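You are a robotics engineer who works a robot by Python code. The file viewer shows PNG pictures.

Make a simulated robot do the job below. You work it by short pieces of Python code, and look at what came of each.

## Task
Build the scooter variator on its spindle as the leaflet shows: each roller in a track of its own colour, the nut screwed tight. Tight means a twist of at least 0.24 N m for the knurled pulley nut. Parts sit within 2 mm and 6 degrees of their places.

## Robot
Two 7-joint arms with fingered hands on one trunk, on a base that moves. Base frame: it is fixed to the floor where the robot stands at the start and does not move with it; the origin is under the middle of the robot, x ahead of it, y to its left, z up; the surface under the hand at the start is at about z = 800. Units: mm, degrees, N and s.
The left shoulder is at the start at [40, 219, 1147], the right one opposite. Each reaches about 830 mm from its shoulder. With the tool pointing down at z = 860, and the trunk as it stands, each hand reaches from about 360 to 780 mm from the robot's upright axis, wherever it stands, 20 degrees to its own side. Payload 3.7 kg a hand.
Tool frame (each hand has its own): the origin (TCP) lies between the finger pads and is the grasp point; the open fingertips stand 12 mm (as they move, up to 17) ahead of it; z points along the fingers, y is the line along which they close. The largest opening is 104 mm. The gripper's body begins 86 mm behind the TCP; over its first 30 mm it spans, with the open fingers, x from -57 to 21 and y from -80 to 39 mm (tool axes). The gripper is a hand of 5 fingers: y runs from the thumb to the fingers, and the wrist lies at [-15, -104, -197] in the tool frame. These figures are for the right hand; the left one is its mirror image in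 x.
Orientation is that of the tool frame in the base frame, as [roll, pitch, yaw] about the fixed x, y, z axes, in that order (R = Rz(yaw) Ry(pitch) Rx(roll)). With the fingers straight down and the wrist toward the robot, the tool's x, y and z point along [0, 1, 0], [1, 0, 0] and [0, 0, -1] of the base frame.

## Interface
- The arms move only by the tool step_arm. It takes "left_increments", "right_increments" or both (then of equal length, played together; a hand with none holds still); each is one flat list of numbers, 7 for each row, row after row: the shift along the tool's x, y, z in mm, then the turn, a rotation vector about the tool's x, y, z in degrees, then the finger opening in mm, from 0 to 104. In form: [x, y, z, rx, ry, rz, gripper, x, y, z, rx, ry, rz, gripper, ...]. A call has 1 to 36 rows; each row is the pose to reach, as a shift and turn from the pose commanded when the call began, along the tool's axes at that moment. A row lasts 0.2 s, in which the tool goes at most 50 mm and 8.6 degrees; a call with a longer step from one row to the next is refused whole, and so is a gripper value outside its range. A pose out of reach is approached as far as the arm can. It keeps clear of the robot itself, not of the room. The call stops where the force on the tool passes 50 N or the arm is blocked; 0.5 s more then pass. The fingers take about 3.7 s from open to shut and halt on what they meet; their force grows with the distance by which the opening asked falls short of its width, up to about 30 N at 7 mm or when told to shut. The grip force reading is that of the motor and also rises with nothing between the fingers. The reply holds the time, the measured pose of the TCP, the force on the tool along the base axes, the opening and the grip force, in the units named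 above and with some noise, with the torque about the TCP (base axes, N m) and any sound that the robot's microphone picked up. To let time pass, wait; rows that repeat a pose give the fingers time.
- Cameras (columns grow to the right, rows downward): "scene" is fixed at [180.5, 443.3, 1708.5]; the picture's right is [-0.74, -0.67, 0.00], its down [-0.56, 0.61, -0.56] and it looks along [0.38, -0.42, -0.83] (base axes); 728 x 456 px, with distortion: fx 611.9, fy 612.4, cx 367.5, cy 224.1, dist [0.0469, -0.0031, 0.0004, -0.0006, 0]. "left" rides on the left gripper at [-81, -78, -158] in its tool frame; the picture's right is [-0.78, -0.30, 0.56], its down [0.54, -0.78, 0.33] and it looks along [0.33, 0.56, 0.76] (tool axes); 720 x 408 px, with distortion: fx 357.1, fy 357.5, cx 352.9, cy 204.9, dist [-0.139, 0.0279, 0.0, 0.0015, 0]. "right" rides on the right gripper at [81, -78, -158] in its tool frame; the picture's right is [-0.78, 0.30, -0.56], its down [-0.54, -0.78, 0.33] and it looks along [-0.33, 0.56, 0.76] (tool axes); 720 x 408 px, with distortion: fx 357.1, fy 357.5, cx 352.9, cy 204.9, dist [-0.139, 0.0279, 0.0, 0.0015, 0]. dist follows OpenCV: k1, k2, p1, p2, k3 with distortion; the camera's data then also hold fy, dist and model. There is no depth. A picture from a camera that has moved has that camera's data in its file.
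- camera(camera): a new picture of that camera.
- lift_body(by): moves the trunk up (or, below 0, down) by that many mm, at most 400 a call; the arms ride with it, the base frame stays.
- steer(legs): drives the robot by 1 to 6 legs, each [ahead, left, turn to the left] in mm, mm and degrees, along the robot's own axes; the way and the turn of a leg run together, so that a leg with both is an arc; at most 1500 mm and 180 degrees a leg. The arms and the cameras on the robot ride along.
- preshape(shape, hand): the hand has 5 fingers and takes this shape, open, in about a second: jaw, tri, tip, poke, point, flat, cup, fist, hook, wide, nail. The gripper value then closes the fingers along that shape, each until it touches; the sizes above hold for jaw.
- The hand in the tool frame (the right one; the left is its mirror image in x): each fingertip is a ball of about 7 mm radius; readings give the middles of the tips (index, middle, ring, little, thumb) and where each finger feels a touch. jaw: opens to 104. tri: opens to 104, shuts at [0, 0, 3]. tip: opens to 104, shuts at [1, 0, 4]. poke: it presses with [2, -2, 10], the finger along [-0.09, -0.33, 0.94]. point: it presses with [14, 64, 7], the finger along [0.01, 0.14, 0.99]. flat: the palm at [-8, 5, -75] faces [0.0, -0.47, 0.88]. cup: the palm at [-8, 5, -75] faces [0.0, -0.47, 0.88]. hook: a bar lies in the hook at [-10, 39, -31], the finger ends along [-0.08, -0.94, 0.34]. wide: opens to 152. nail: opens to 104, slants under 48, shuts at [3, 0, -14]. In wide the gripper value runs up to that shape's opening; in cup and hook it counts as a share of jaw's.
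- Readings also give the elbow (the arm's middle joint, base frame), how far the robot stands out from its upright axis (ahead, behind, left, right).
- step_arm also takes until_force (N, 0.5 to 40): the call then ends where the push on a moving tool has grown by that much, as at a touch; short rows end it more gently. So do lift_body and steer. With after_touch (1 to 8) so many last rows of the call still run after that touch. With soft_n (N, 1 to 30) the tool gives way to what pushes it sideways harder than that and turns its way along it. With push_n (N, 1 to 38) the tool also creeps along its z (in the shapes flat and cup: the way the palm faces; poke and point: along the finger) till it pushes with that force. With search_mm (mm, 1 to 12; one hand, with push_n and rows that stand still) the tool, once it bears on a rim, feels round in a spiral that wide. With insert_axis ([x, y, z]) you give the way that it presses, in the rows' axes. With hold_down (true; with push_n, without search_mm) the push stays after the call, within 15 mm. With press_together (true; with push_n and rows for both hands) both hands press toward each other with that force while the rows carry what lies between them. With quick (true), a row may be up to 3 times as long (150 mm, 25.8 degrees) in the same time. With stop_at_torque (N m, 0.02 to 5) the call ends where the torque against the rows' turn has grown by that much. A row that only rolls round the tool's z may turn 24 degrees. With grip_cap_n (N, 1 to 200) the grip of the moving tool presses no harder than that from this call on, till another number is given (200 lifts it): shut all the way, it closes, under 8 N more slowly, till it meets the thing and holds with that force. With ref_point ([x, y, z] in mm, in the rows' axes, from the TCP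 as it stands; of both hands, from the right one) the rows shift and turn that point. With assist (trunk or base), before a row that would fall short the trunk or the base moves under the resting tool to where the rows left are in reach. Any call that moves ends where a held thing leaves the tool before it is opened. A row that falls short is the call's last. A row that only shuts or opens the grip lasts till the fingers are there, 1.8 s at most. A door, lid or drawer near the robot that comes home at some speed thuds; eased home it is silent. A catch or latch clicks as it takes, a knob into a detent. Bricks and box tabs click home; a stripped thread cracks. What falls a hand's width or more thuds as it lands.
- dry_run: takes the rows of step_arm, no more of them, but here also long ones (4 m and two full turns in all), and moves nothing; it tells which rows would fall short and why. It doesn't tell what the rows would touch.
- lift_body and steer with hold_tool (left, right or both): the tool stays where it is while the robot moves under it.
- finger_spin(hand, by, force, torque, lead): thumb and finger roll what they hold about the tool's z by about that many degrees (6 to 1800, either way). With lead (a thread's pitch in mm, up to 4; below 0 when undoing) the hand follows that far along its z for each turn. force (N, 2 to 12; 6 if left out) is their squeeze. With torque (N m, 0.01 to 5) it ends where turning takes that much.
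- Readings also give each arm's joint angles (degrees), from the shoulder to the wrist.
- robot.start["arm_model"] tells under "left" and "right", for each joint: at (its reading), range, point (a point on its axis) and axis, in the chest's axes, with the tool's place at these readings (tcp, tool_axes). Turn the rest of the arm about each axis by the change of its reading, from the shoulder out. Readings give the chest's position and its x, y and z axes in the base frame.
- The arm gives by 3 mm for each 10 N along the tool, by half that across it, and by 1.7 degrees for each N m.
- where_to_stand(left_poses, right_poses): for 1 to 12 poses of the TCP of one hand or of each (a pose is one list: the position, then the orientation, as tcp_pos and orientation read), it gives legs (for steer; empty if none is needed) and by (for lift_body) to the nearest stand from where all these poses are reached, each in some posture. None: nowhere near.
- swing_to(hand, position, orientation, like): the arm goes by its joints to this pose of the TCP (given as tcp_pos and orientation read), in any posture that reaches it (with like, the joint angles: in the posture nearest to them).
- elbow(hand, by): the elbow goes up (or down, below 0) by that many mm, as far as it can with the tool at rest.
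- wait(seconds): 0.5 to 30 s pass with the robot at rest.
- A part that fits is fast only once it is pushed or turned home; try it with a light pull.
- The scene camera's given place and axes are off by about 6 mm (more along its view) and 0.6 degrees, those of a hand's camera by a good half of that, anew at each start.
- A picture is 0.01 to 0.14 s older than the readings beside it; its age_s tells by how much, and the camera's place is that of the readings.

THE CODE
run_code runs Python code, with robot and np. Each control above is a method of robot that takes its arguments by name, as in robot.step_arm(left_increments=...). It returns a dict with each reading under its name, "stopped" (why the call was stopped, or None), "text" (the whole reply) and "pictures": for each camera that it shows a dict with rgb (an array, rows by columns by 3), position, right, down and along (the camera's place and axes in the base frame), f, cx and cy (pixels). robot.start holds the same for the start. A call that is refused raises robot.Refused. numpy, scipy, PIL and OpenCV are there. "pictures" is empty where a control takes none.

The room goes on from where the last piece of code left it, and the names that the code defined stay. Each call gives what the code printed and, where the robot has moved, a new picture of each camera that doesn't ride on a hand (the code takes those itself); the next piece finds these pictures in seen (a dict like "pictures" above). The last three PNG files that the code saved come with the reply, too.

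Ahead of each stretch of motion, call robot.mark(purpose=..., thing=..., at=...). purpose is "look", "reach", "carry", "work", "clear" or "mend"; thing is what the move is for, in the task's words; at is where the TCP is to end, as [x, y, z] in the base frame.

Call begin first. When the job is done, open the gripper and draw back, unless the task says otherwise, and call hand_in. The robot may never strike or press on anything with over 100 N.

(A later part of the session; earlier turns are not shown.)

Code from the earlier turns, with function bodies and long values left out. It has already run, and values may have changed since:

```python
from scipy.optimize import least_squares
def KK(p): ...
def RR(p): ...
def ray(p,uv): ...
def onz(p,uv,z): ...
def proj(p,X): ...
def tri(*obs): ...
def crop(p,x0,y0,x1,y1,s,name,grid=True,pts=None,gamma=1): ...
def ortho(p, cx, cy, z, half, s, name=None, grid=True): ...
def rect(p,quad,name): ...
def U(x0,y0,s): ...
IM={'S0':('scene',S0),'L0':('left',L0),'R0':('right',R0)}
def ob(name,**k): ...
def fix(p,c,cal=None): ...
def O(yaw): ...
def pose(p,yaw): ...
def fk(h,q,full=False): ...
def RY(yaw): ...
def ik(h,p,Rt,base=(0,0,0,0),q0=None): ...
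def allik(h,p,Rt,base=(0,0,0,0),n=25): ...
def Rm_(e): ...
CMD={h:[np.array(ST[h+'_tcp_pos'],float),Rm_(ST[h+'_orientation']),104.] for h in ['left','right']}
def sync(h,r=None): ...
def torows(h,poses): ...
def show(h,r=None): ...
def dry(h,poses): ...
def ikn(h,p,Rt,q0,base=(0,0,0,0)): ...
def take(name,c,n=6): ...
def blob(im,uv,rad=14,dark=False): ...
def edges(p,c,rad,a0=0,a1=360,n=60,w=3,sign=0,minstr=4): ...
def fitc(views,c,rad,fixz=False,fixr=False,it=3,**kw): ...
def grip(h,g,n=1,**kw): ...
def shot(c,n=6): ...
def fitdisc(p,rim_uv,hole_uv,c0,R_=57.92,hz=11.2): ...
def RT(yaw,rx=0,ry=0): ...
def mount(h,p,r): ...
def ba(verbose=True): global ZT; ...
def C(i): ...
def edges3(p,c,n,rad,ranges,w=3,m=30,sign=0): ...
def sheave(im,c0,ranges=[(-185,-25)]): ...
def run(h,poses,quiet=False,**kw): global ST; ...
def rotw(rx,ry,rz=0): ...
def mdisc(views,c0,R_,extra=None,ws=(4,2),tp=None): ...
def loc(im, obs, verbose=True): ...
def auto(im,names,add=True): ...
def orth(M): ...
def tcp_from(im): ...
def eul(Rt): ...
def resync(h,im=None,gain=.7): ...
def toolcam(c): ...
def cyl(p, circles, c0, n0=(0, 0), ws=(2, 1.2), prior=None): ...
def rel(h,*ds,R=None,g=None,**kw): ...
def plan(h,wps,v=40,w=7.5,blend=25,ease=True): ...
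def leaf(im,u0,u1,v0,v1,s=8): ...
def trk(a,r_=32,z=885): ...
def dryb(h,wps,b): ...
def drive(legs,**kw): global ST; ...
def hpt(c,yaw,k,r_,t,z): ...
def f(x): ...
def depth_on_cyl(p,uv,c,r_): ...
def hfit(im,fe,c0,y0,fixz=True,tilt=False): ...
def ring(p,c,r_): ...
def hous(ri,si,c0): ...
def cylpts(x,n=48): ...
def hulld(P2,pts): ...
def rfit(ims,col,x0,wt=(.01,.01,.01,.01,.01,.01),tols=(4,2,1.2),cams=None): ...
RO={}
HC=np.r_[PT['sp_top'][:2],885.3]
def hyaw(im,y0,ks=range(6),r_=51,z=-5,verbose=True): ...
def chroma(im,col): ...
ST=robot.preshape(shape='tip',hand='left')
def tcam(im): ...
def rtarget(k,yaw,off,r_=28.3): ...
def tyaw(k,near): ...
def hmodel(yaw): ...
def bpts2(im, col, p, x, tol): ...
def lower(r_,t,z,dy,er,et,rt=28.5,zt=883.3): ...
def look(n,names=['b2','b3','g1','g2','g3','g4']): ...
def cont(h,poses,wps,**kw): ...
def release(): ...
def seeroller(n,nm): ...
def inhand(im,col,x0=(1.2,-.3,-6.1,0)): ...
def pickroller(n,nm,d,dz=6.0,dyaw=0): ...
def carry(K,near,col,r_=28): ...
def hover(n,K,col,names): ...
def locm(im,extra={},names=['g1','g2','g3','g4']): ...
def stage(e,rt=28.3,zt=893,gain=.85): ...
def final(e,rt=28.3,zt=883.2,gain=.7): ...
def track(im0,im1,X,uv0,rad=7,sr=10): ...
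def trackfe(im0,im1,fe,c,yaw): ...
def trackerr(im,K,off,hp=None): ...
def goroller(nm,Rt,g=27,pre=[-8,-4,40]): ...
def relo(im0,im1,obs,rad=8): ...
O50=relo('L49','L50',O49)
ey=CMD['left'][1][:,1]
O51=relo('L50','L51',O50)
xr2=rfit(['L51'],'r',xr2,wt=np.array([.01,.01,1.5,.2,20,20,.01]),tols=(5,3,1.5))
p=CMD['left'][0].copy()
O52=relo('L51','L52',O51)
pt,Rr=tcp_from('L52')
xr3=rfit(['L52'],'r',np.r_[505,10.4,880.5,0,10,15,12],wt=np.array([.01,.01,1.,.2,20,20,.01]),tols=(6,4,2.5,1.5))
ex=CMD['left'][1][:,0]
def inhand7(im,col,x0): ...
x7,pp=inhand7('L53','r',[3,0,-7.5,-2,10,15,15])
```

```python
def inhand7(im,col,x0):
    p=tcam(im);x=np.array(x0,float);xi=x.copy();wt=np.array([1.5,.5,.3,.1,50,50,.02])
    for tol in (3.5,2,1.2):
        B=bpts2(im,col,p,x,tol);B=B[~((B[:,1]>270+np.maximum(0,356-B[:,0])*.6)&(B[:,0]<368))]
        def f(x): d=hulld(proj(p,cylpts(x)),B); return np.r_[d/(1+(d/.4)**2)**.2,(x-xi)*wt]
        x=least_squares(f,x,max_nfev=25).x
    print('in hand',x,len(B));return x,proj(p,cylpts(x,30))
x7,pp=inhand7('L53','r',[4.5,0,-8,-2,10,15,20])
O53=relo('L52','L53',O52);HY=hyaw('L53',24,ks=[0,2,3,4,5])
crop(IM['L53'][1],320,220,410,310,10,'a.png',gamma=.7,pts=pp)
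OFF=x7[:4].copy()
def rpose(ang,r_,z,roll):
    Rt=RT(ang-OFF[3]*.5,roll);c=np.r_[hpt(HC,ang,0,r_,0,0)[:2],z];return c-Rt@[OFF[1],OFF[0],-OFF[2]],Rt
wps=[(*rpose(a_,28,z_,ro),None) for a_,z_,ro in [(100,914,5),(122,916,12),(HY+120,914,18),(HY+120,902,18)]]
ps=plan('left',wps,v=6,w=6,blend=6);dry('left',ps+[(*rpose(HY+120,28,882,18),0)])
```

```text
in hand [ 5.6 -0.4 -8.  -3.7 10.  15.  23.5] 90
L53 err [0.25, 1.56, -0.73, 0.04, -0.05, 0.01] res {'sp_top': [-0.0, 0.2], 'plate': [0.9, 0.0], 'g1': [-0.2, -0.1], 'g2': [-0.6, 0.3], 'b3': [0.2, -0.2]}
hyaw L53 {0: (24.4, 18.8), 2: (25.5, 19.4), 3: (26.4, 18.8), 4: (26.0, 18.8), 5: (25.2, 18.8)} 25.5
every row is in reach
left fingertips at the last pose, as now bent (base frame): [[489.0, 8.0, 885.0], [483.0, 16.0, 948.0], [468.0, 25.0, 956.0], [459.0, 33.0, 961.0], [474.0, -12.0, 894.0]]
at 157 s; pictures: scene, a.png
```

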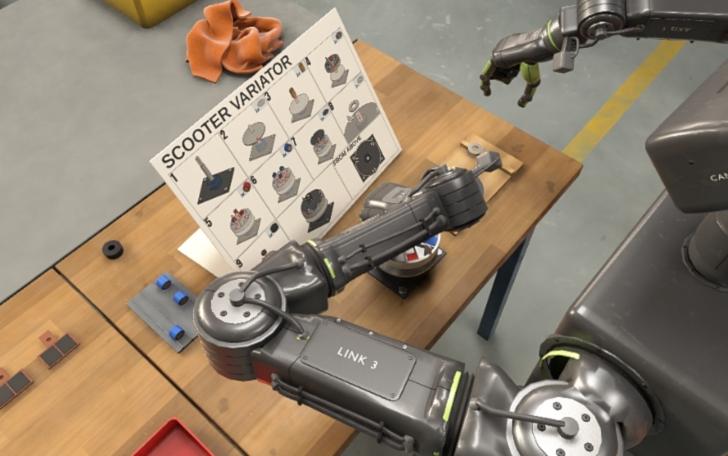

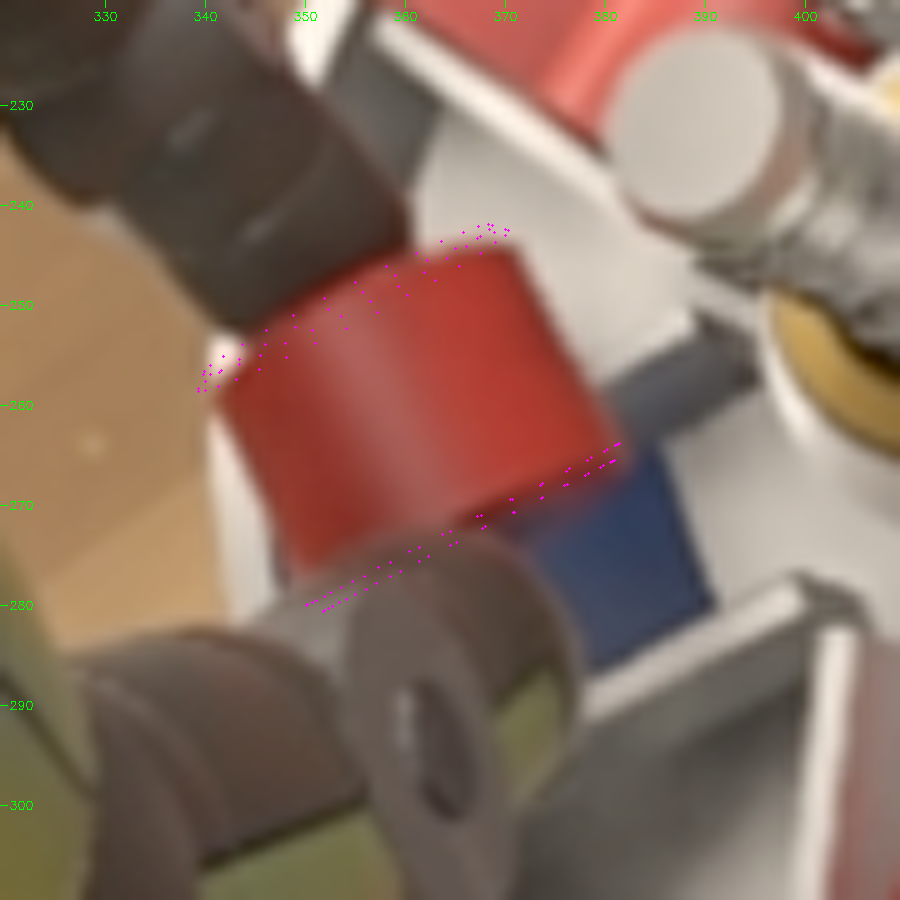

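```python
OFF=np.array([4.8,-.9,-8,-3])
wps=[(*rpose(a_,28,z_,ro),None) for a_,z_,ro in [(100,910,5),(122,911,12),(HY+120,908,18),(HY+120,897,18)]]
robot.mark(purpose='carry',thing='red roller',at=[float(q) for q in rpose(HY+120,28,883,18)[0]])
run('left',plan('left',wps,v=5,w=6,blend=6))
take('L54','left');take('S54','scene');print(ST['left_elbow'])
crop(IM['L54'][1],0,0,720,408,1.5,'b.png',False)
crop(IM['L54'][1],280,150,490,370,6,'a.png',pts=proj(C('L54'),hmodel(HY)),gamma=.8)
```

```text
t 160.0 stopped: None
  left pos [480.8, -1.3, 908.1] ori [-162.3, -0.1, 147.1] F [0.0, -0.1, -0.5] T [0.04, 0.0, 0.01] w 18.5 gf 5.6
  tips [[-0.7, 14.0, 2.6], [8.0, -2.0, -58.2], [25.8, -5.2, -66.1], [36.2, -4.5, -70.7], [0.2, -12.8, 2.8]] q [93.0, 12.3, -96.1, 110.4, 82.7, -101.3, 154.7]
  > left_touch: [[-1.4, 9.1, 4.1], -, -, -, [0.1, -7.2, 0.9]]
  > left joints allow a turn about the tool's z of: [110.0, -30.0]
[469.1, 270.5, 1160.4]
at 160 s; pictures: scene, b.png, a.png
```

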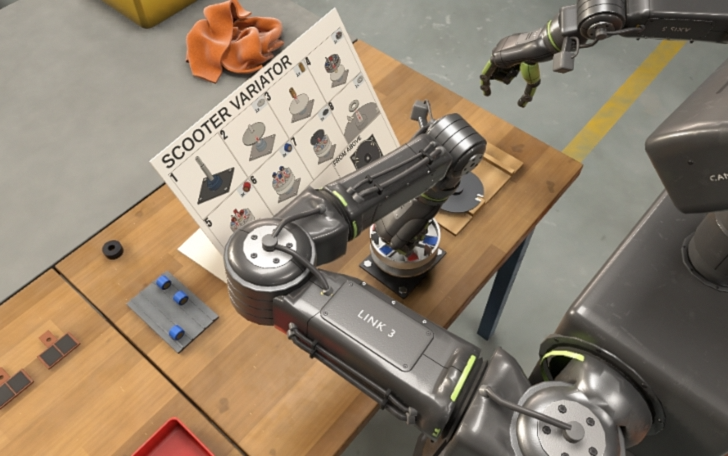

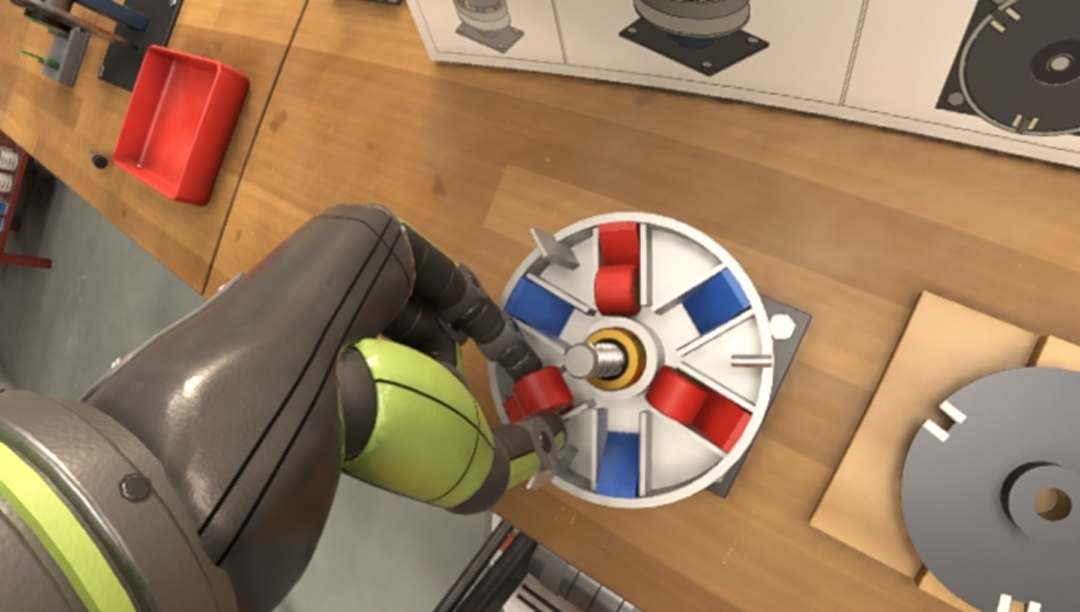

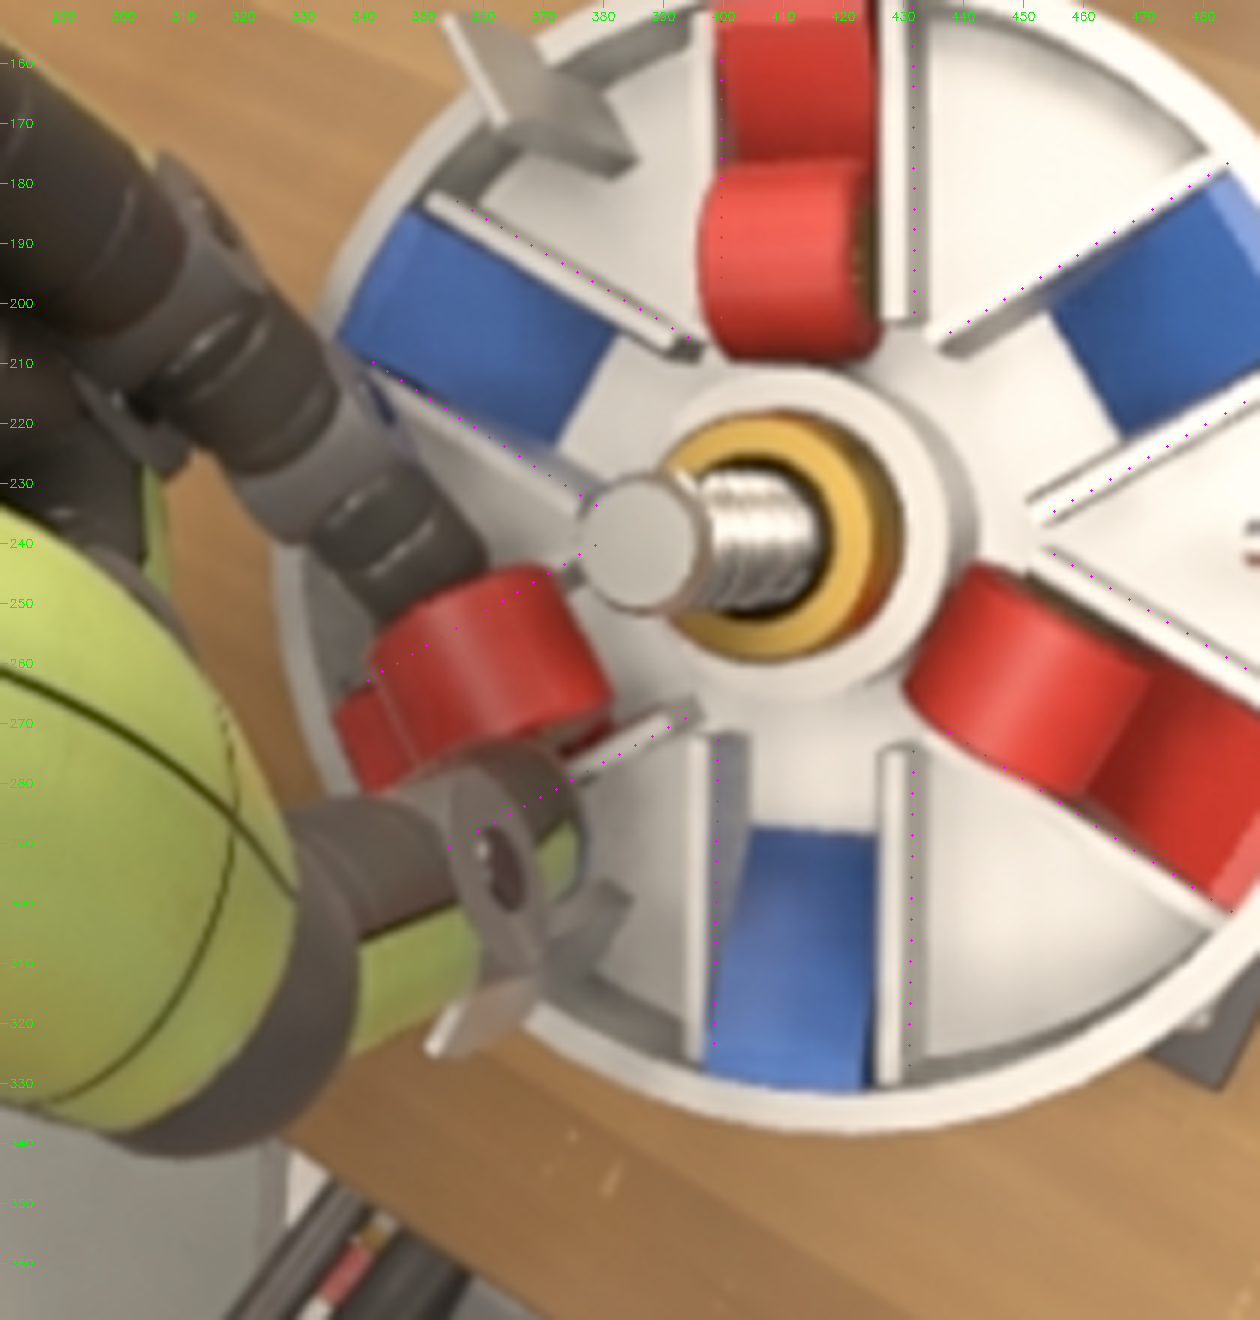

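```python
w=U(280,150,6);q15=U(0,0,1.5)
O54={'sp_top':w(637,543),'plate':q15(1052,504),'g1':q15(952,412),'g2':q15(936,430),'t_s3':q15(547,160)}
loc('L54',O54)
fe=[('wall_in',0,-1,w(895,316)),('wall_in',1,-1,w(672,341)),('wall_out',1,-1,w(430,201)),('wall_in',3,-1,w(699,736)),('wall_in',3,1,w(897,747)),('wall_out',3,-1,w(696,1057)),('wall_out',3,1,w(890,1083)),('wall_in',2,1,w(672,713)),('wall_in',5,-1,w(1032,507))]
xf=hfit('L54',fe,HC,HY);HY=xf[3]
e=trackerr('L54',2,OFF,xf)
r_,t,z,dy,er,et=e;d=((28-r_)*er-t*et)*.85
run('left',rel('left',d+[0,0,-4],d+[0,0,882.5-z],v=2.5,blend=0,ease=False),until_force=2)
take('L55','left');O55=relo('L54','L55',O54);fe2=trackfe('L54','L55',fe,xf[:3],xf[3]);xf2=hfit('L55',fe2,HC,HY);trackerr('L55',2,OFF,xf2)
crop(IM['L55'][1],300,200,440,330,8,'a.png',gamma=.8)
```

```text
L54 err [2.05, -0.55, -1.89, -0.13, -0.2, -0.13] res {'sp_top': [0.0, -0.0], 'plate': [-0.1, -0.0], 'g1': [0.5, -0.1], 'g2': [-0.1, 0.5], 't_s3': [0.1, -0.4]}
housing [506.26, -17.41, 885.3, 25.56, -0.0, 0.0] res 0.41
roller r 28.0 t -0.1 z 898.5 dyaw -1.6
t 162.2 stopped: stopped in row 7 (left hand): the force on the tool changed by as much as was asked; the commanded pose now lies on the row's line, as far along as the tool got
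  left pos [480.7, -0.6, 892.6] ori [-162.3, -0.1, 147.1] F [1.0, -1.0, 0.9] T [0.0, -0.07, 0.01] w 18.8 gf 6.0
  tips [[-0.7, 14.0, 2.6], [8.0, -2.0, -58.2], [25.8, -5.2, -66.1], [36.2, -4.5, -70.7], [0.2, -12.8, 2.8]] q [91.5, 12.1, -97.4, 110.1, 80.8, -100.3, 154.9]
  > left_touch: [[-1.2, 10.2, 5.0], -, -, -, [0.5, -7.6, 0.6]]
  > left joints allow a turn about the tool's z of: [110.0, -70.0]
  > stopped in row 7 (left hand): the force on the tool changed by as much as was asked; the commanded pose now lies on the row's line, as far along as the tool got
L55 err [2.01, -0.36, -1.07, -0.12, -0.2, -0.13] res {'sp_top': [-0.0, 0.0], 'plate': [-0.1, -0.1], 'g1': [0.3, -0.2], 'g2': [-0.2, 0.5], 't_s3': [0.4, -0.4]}
tracked 8 of 9
housing [505.94, -17.73, 885.3, 26.83, -0.0, 0.0] res 0.42
roller r 27.4 t -0.9 z 884.2 dyaw -2.8
at 162 s; pictures: scene, a.png
```

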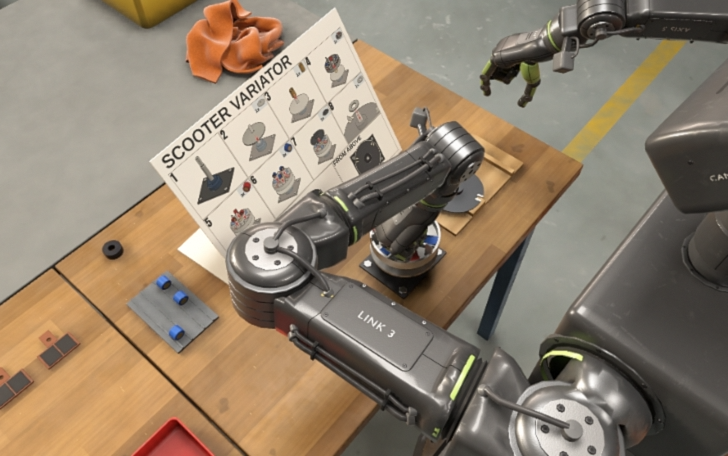

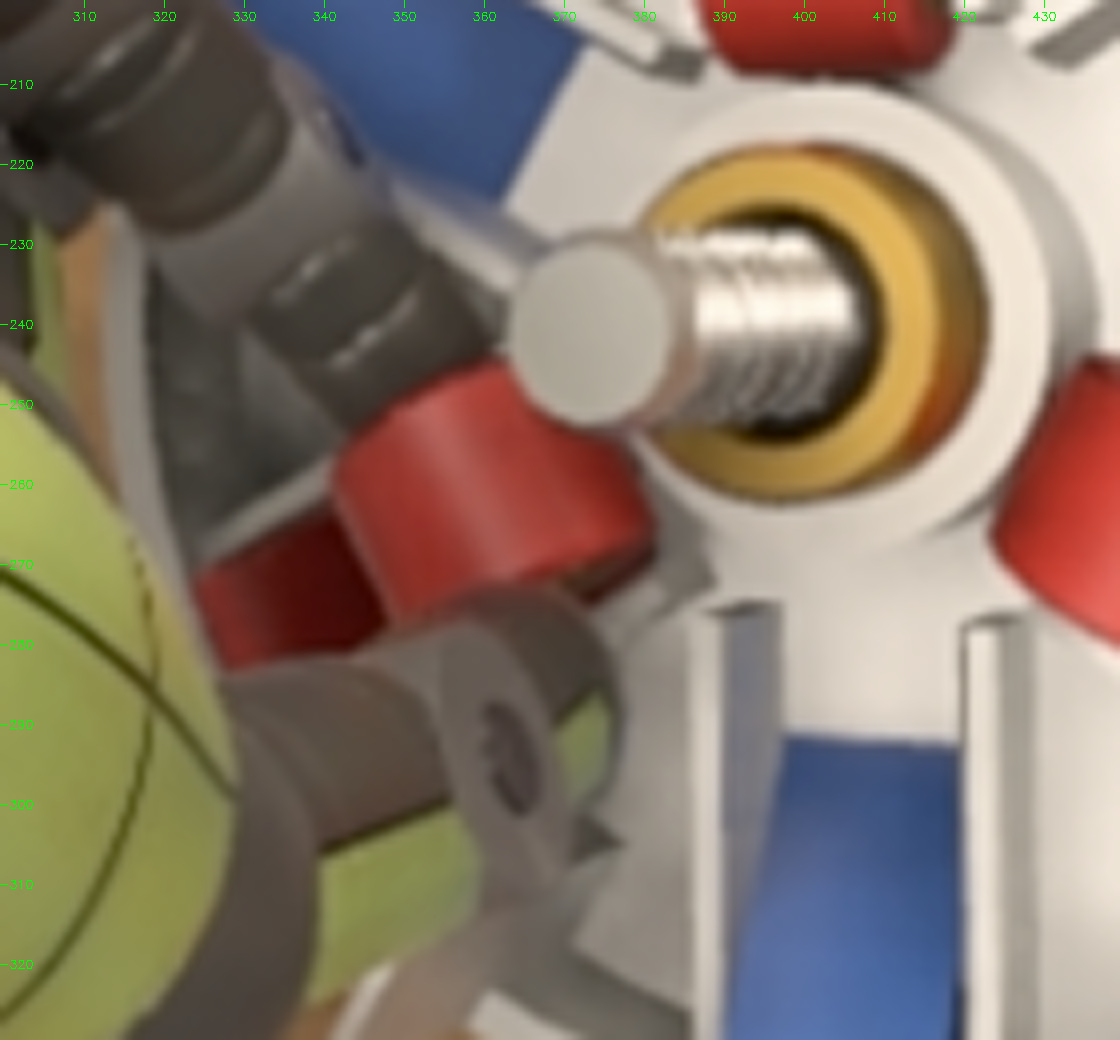

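```python
def release(n,g=25):
    p=CMD['left'][0]
    robot.mark(purpose='clear',thing='roller',at=[float(p[0]),float(p[1]),945])
    grip('left',g);im='L%d'%n;take(im,'left');crop(IM[im][1],300,200,440,330,8,'a.png',gamma=.8)
release(56,26)
```

```text
t 163.5 stopped: None
  left pos [480.2, -0.2, 892.6] ori [-162.3, -0.1, 147.1] F [-1.1, 0.3, 0.0] T [-0.02, 0.01, 0.01] w 25.8 gf 0.0
  tips [[0.5, 19.2, 3.0], [7.9, -3.4, -51.7], [25.4, -6.4, -58.4], [37.0, -7.8, -65.9], [0.3, -20.9, 3.2]] q [91.5, 12.2, -97.4, 110.2, 80.8, -100.3, 154.9]
  > left_mean force: [-0.13, -0.08, 0.27]
  > left_touch: [[-3.1, 27.5, 5.9], -, -, -, -]
  > right_mean force: [-0.17, -0.08, 0.03]
  > left joints allow a turn about the tool's z of: [110.0, -70.0]
at 163 s; pictures: scene, a.png
```

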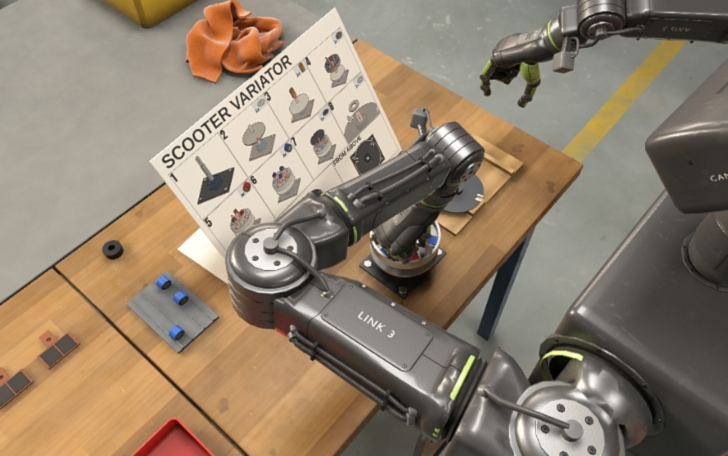

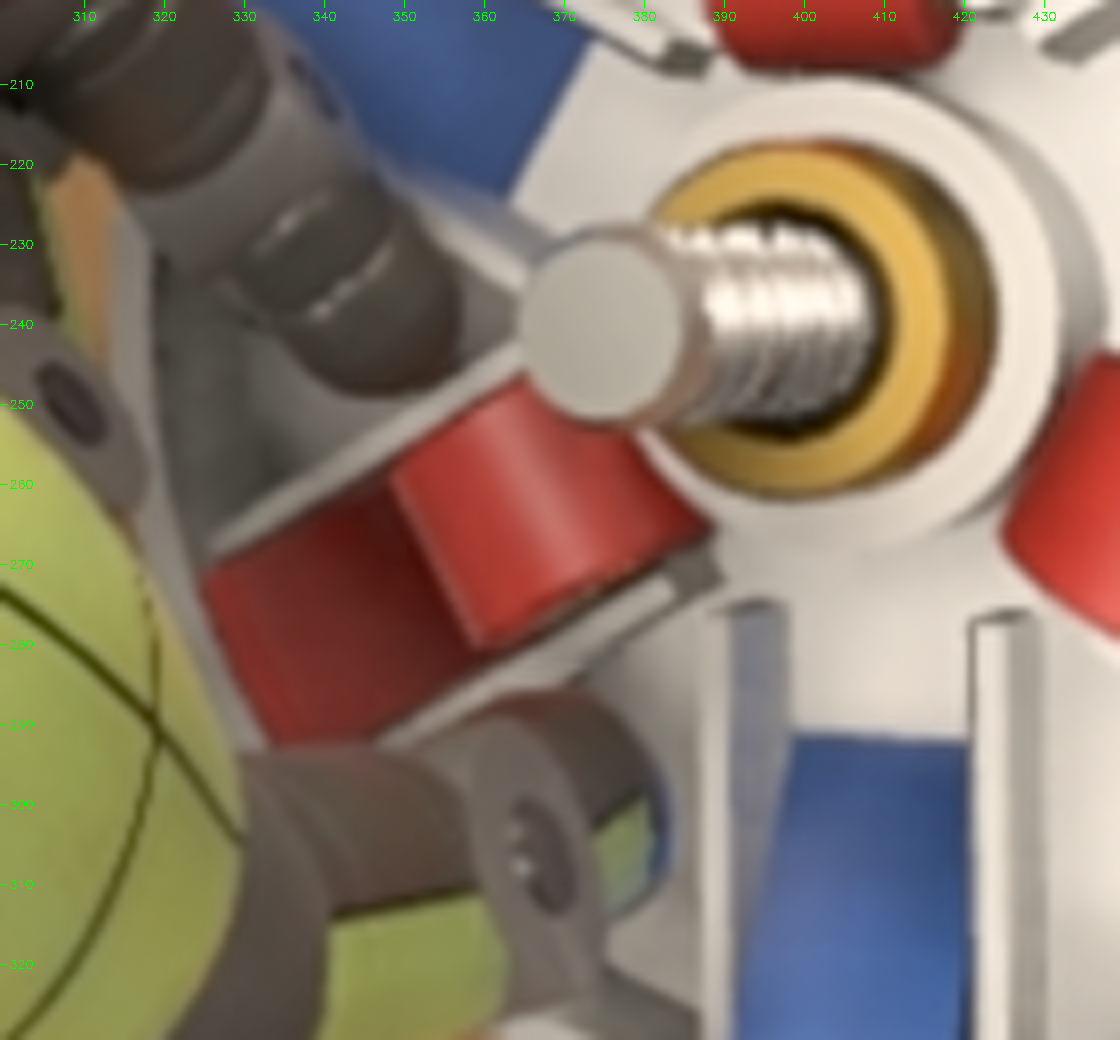

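```python
RO['b1'][:2]+=[1,.7]
goroller('b1',RY(92),26)
x,d=seeroller(57,'b1');HY=hyaw('S57',HY)
```

```text
t 167.0 stopped: None
  left pos [679.9, 335.8, 843.3] ori [-179.9, -0.3, 92.2] F [1.3, 0.7, -0.2] T [0.03, -0.01, -0.01] w 26.5 gf 0.1
  tips [[0.4, 19.4, 3.8], [9.4, -4.6, -47.3], [25.2, -7.3, -56.0], [36.0, -8.7, -62.2], [0.3, -20.9, 3.2]] q [89.5, 59.1, -108.4, 92.4, 58.2, -44.1, 52.9]
  > left joints allow a turn about the tool's z of: [20.0, -140.0]
roller b [679.7, 334.1, 815.2, 5.3, 10.0, 15.0] mad 0.22 [88]
roller in tool [-1.   0.8 28.6] tcp [678.9 334.9 843.8] [678.3 332.4 842. ]
hyaw S57 {0: (25.6, 18.4), 1: (25.7, 18.6), 2: (26.5, 15.0), 3: (27.1, 20.2), 4: (26.7, 17.0), 5: (26.2, 20.0)} 26.26
at 167 s; pictures: scene, a.png
```

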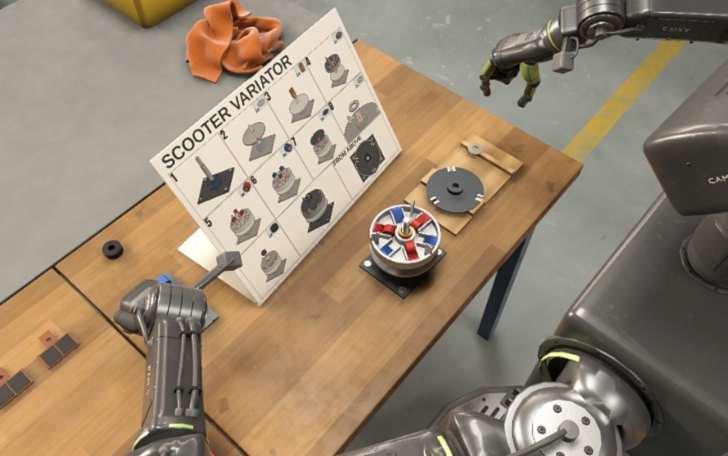

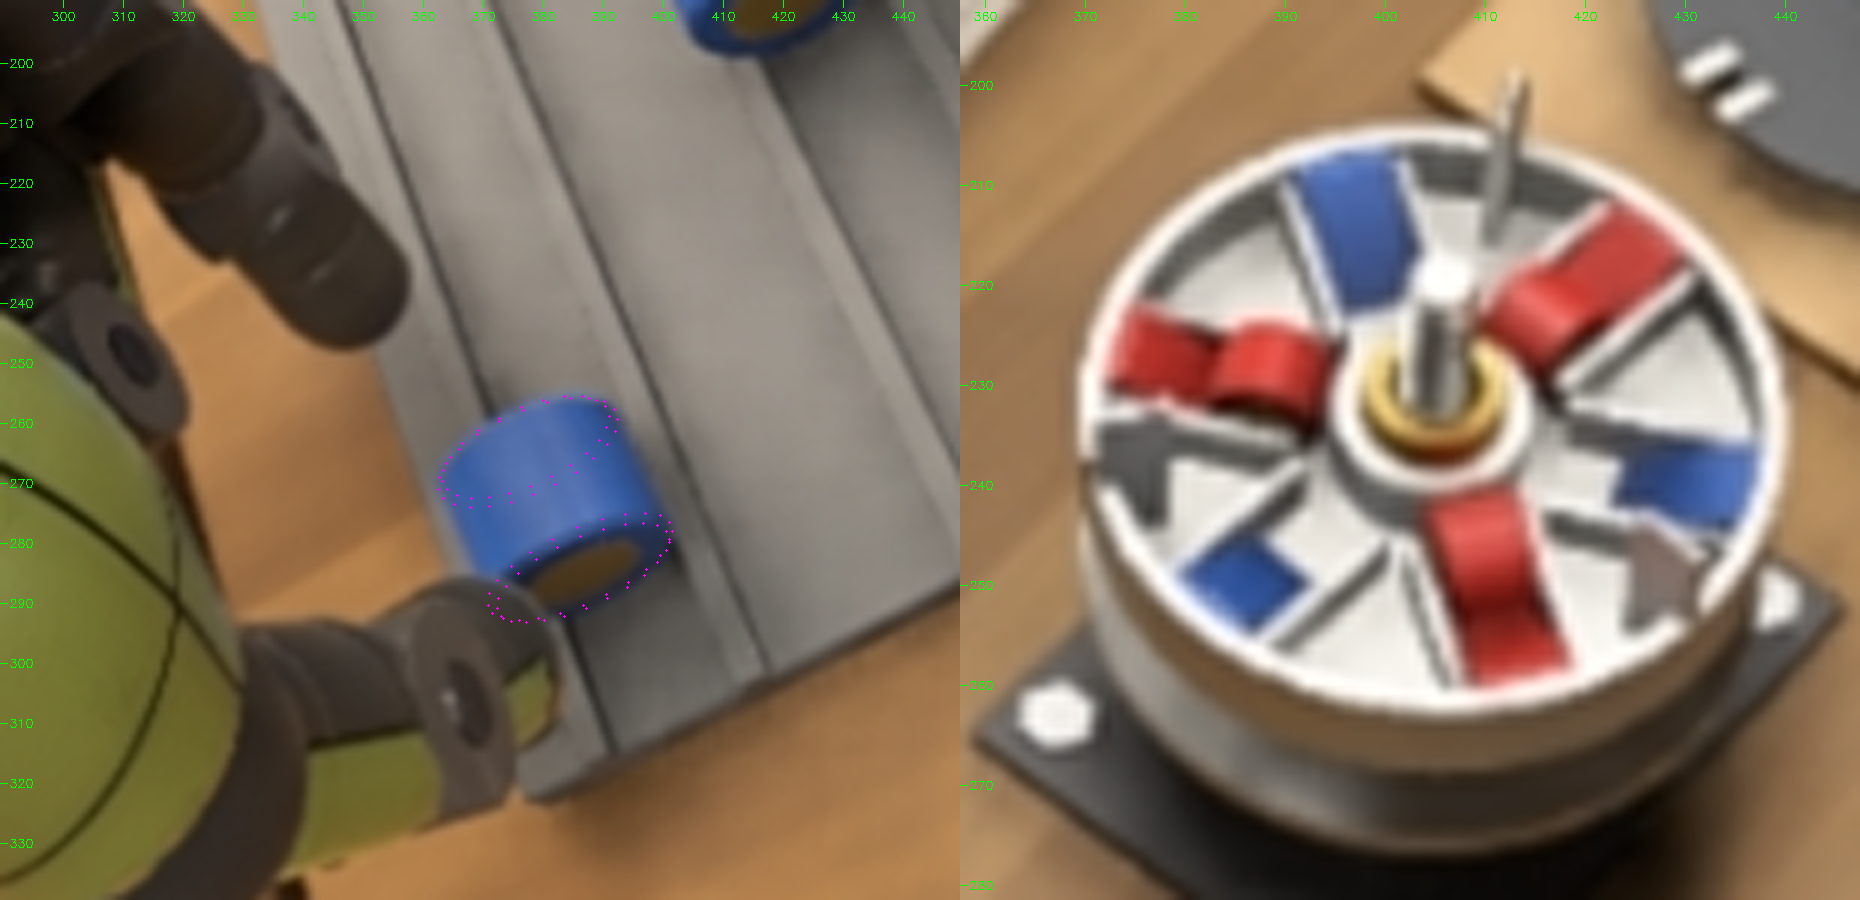

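```python
print(x,d,CMD['left'][0],eul(CMD['left'][1]),OFF,HY)
crop(IM['L57'][1],0,0,720,408,2,'a.png');crop(IM['S57'][1],0,0,728,456,2,'b.png')
```

```text
[679.7 334.1 815.2   5.3  10.   15. ] [  0.8  -0.8 -28.6] [678.3 332.4 842. ] [180.   0.  92.] [ 4.8 -0.9 -8.  -3. ] 26.26
at 167 s; pictures: a.png, b.png
```

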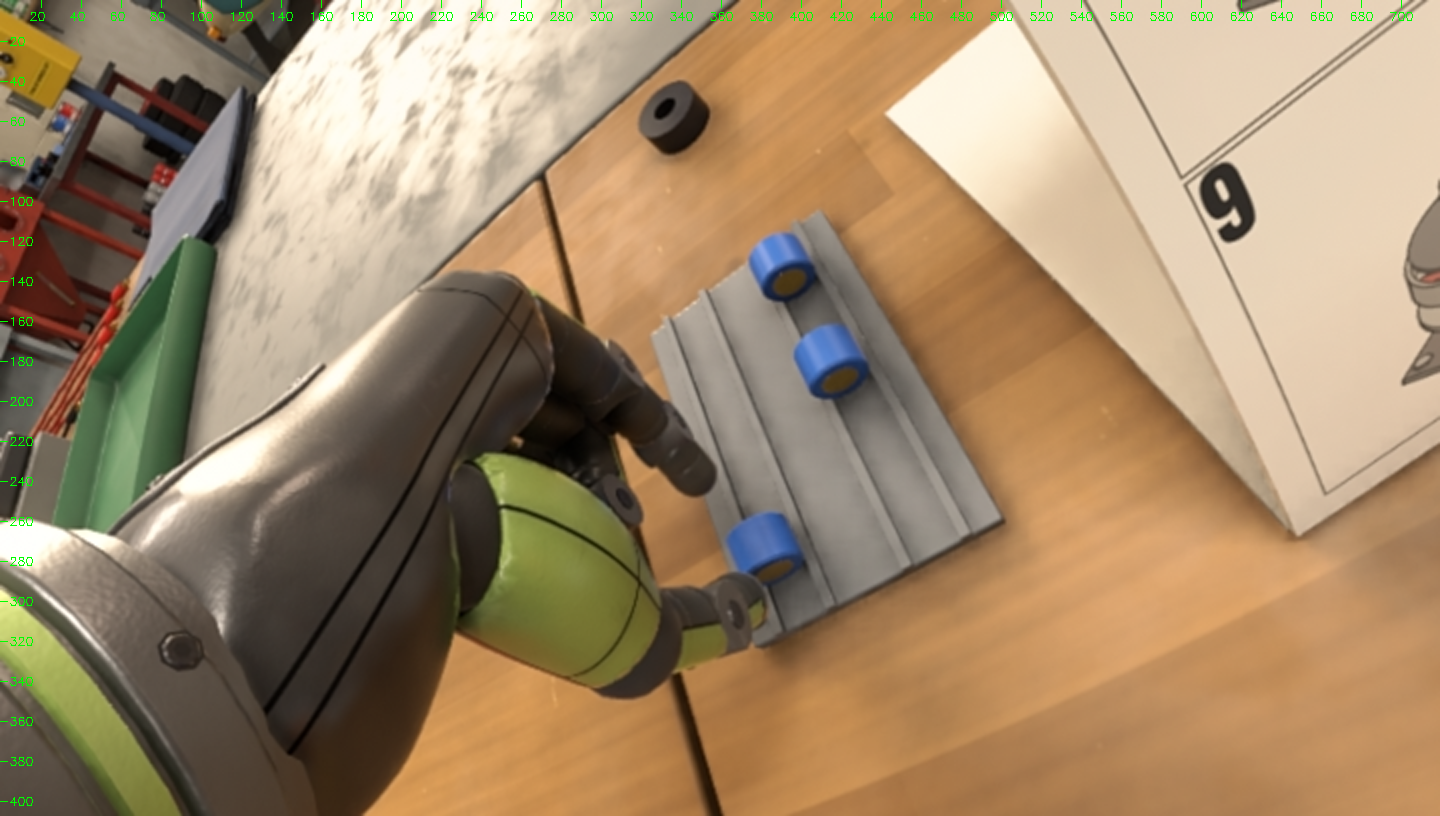

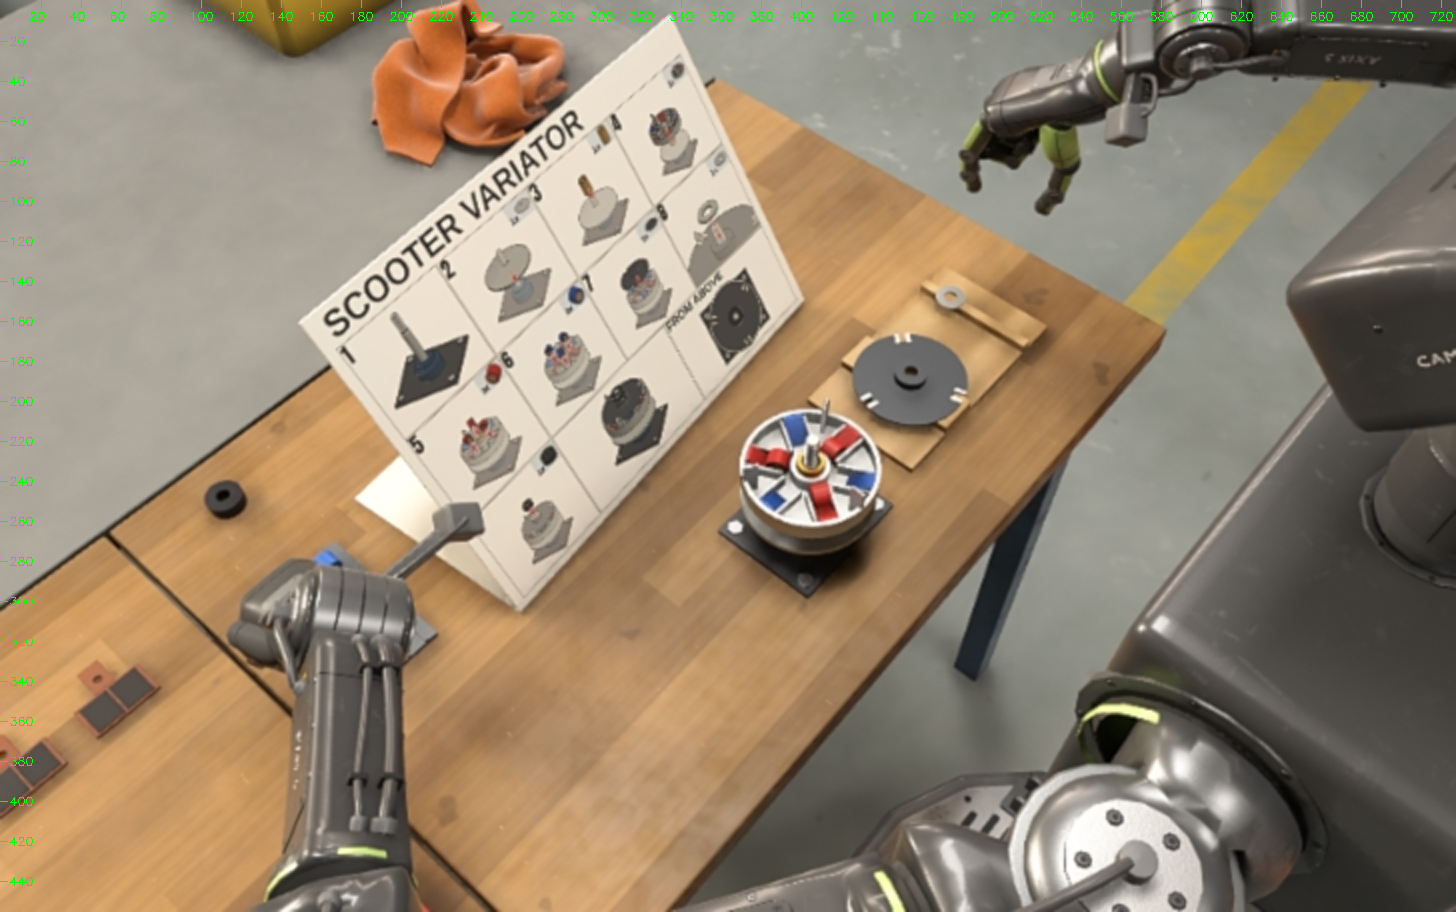

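```python
robot.mark(purpose='reach',thing='blue roller',at=[678,332,821])
OFF=pickroller(58,'b1',d*[.8,.8,1]);print(OFF)
```

```text
t 170.3 stopped: None
  left pos [678.0, 334.2, 819.8] ori [-179.9, -0.3, 92.2] F [-0.5, -0.7, -0.6] T [-0.03, 0.03, 0.01] w 11.1 gf 8.2
  tips [[-1.1, 12.0, 3.8], [9.3, -4.5, -54.7], [25.1, -6.8, -62.5], [36.9, -7.4, -67.4], [0.0, -13.1, 3.1]] q [86.4, 58.1, -108.4, 91.1, 55.2, -41.9, 55.2]
  > left_mean force: [-0.17, 0.16, 0.14]
  > left_touch: [[-1.1, 7.7, 3.3], -, -, -, [0.5, -7.6, 3.8]]
  > right_mean force: [0.05, -0.16, -0.1]
  > left joints allow a turn about the tool's z of: [20.0, -130.0]
in hand [ 3.4  0.7 -5.9 -3.5] 76 24
[ 3.4  0.7 -5.9 -3.5 10.  15. ]
at 170 s; pictures: scene, a.png
```

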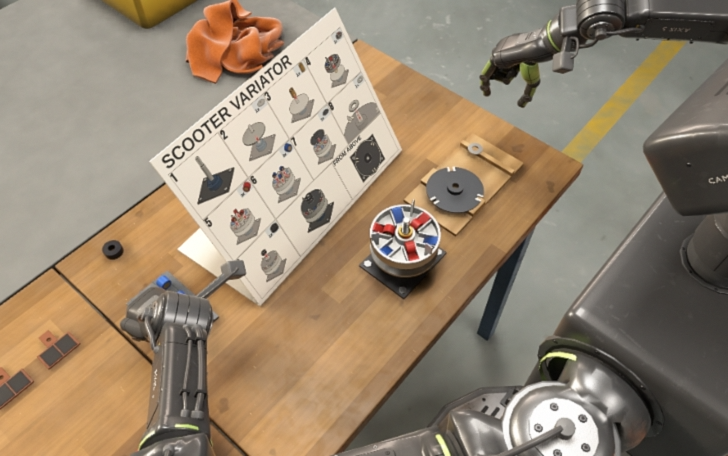

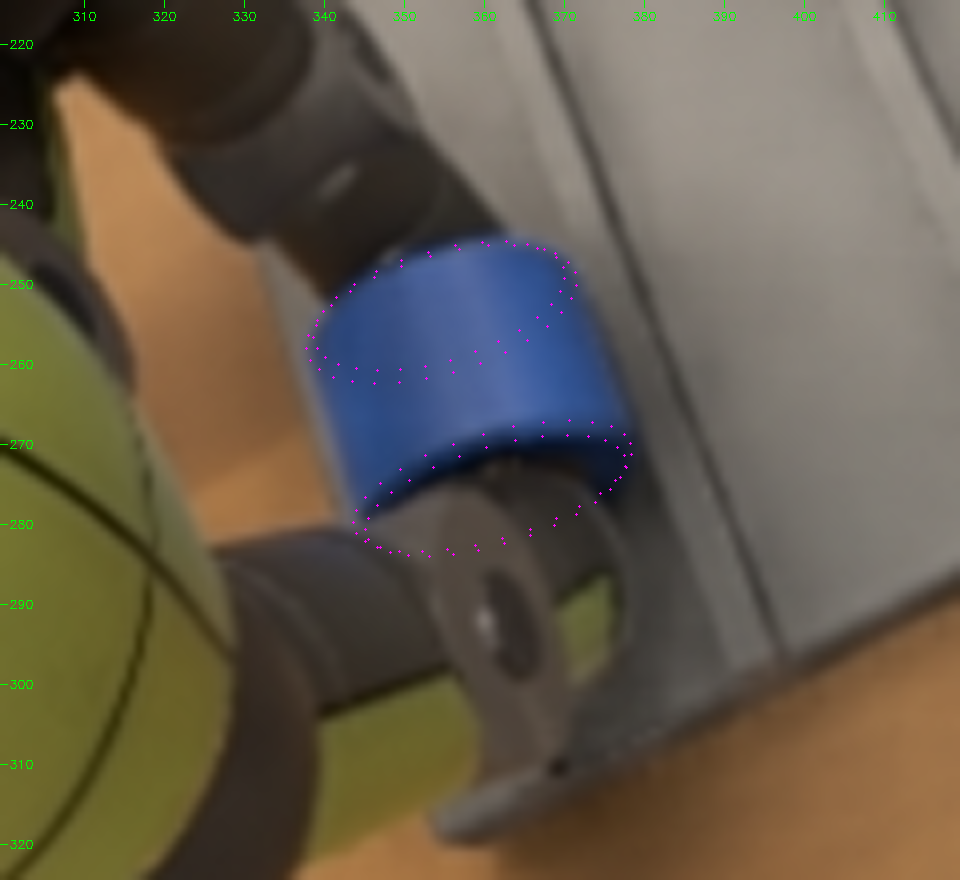

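```python
HY=hyaw('S57',HY)
OFF[3]=-0.7
if carry(3,26,'blue',29.3):
    e=hover(59,3,'b',['b1','b2','b3','b4','g1','g2','g3','g4'])
```

```text
hyaw S57 {0: (25.7, 18.4), 1: (25.8, 18.6), 2: (26.5, 15.2), 3: (27.2, 20.2), 4: (26.8, 17.0), 5: (26.3, 20.0)} 26.360000000000003
t 174.3 stopped: None
  left pos [478.2, -25.8, 914.1] ori [179.8, 0.0, 27.1] F [0.4, -0.7, -0.3] T [-0.02, -0.04, -0.02] w 9.9 gf 8.1
  tips [[-1.1, 12.0, 3.8], [7.6, -3.2, -58.1], [25.9, -4.4, -66.3], [37.1, -4.7, -69.9], [0.0, -13.1, 3.1]] q [95.9, 30.6, -103.2, 123.5, 64.9, -47.8, 40.7]
  > left_touch: [[-0.7, 8.0, 3.6], -, -, -, [-0.4, -7.2, 3.3]]
  > left joints allow a turn about the tool's z of: [200.0, -130.0]
L59 err [0.11, 0.59, 0.92, -0.01, 0.02, -0.04] res {'b1': [-1.0, -0.6], 'b2': [0.0, -0.3], 'b3': [0.4, 0.4], 'b4': [4.4, 0.7], 'g1': [-0.1, 0.1], 'g2': [-0.1, 0.1], 'g3': [-0.2, -0.1], 'g4': [-0.0, -0.1]}
in hand [ 3.2  0.5 -6.  -2.4] 76 24
hyaw L59 {1: (25.6, 20.0), 2: (27.5, 19.0), 3: (27.9, 19.0), 4: (27.0, 19.6)} 27.0
roller r 28.0 t -1.6 z 907.3 dyaw 0.1
at 174 s; pictures: scene, b.png, a.png
```

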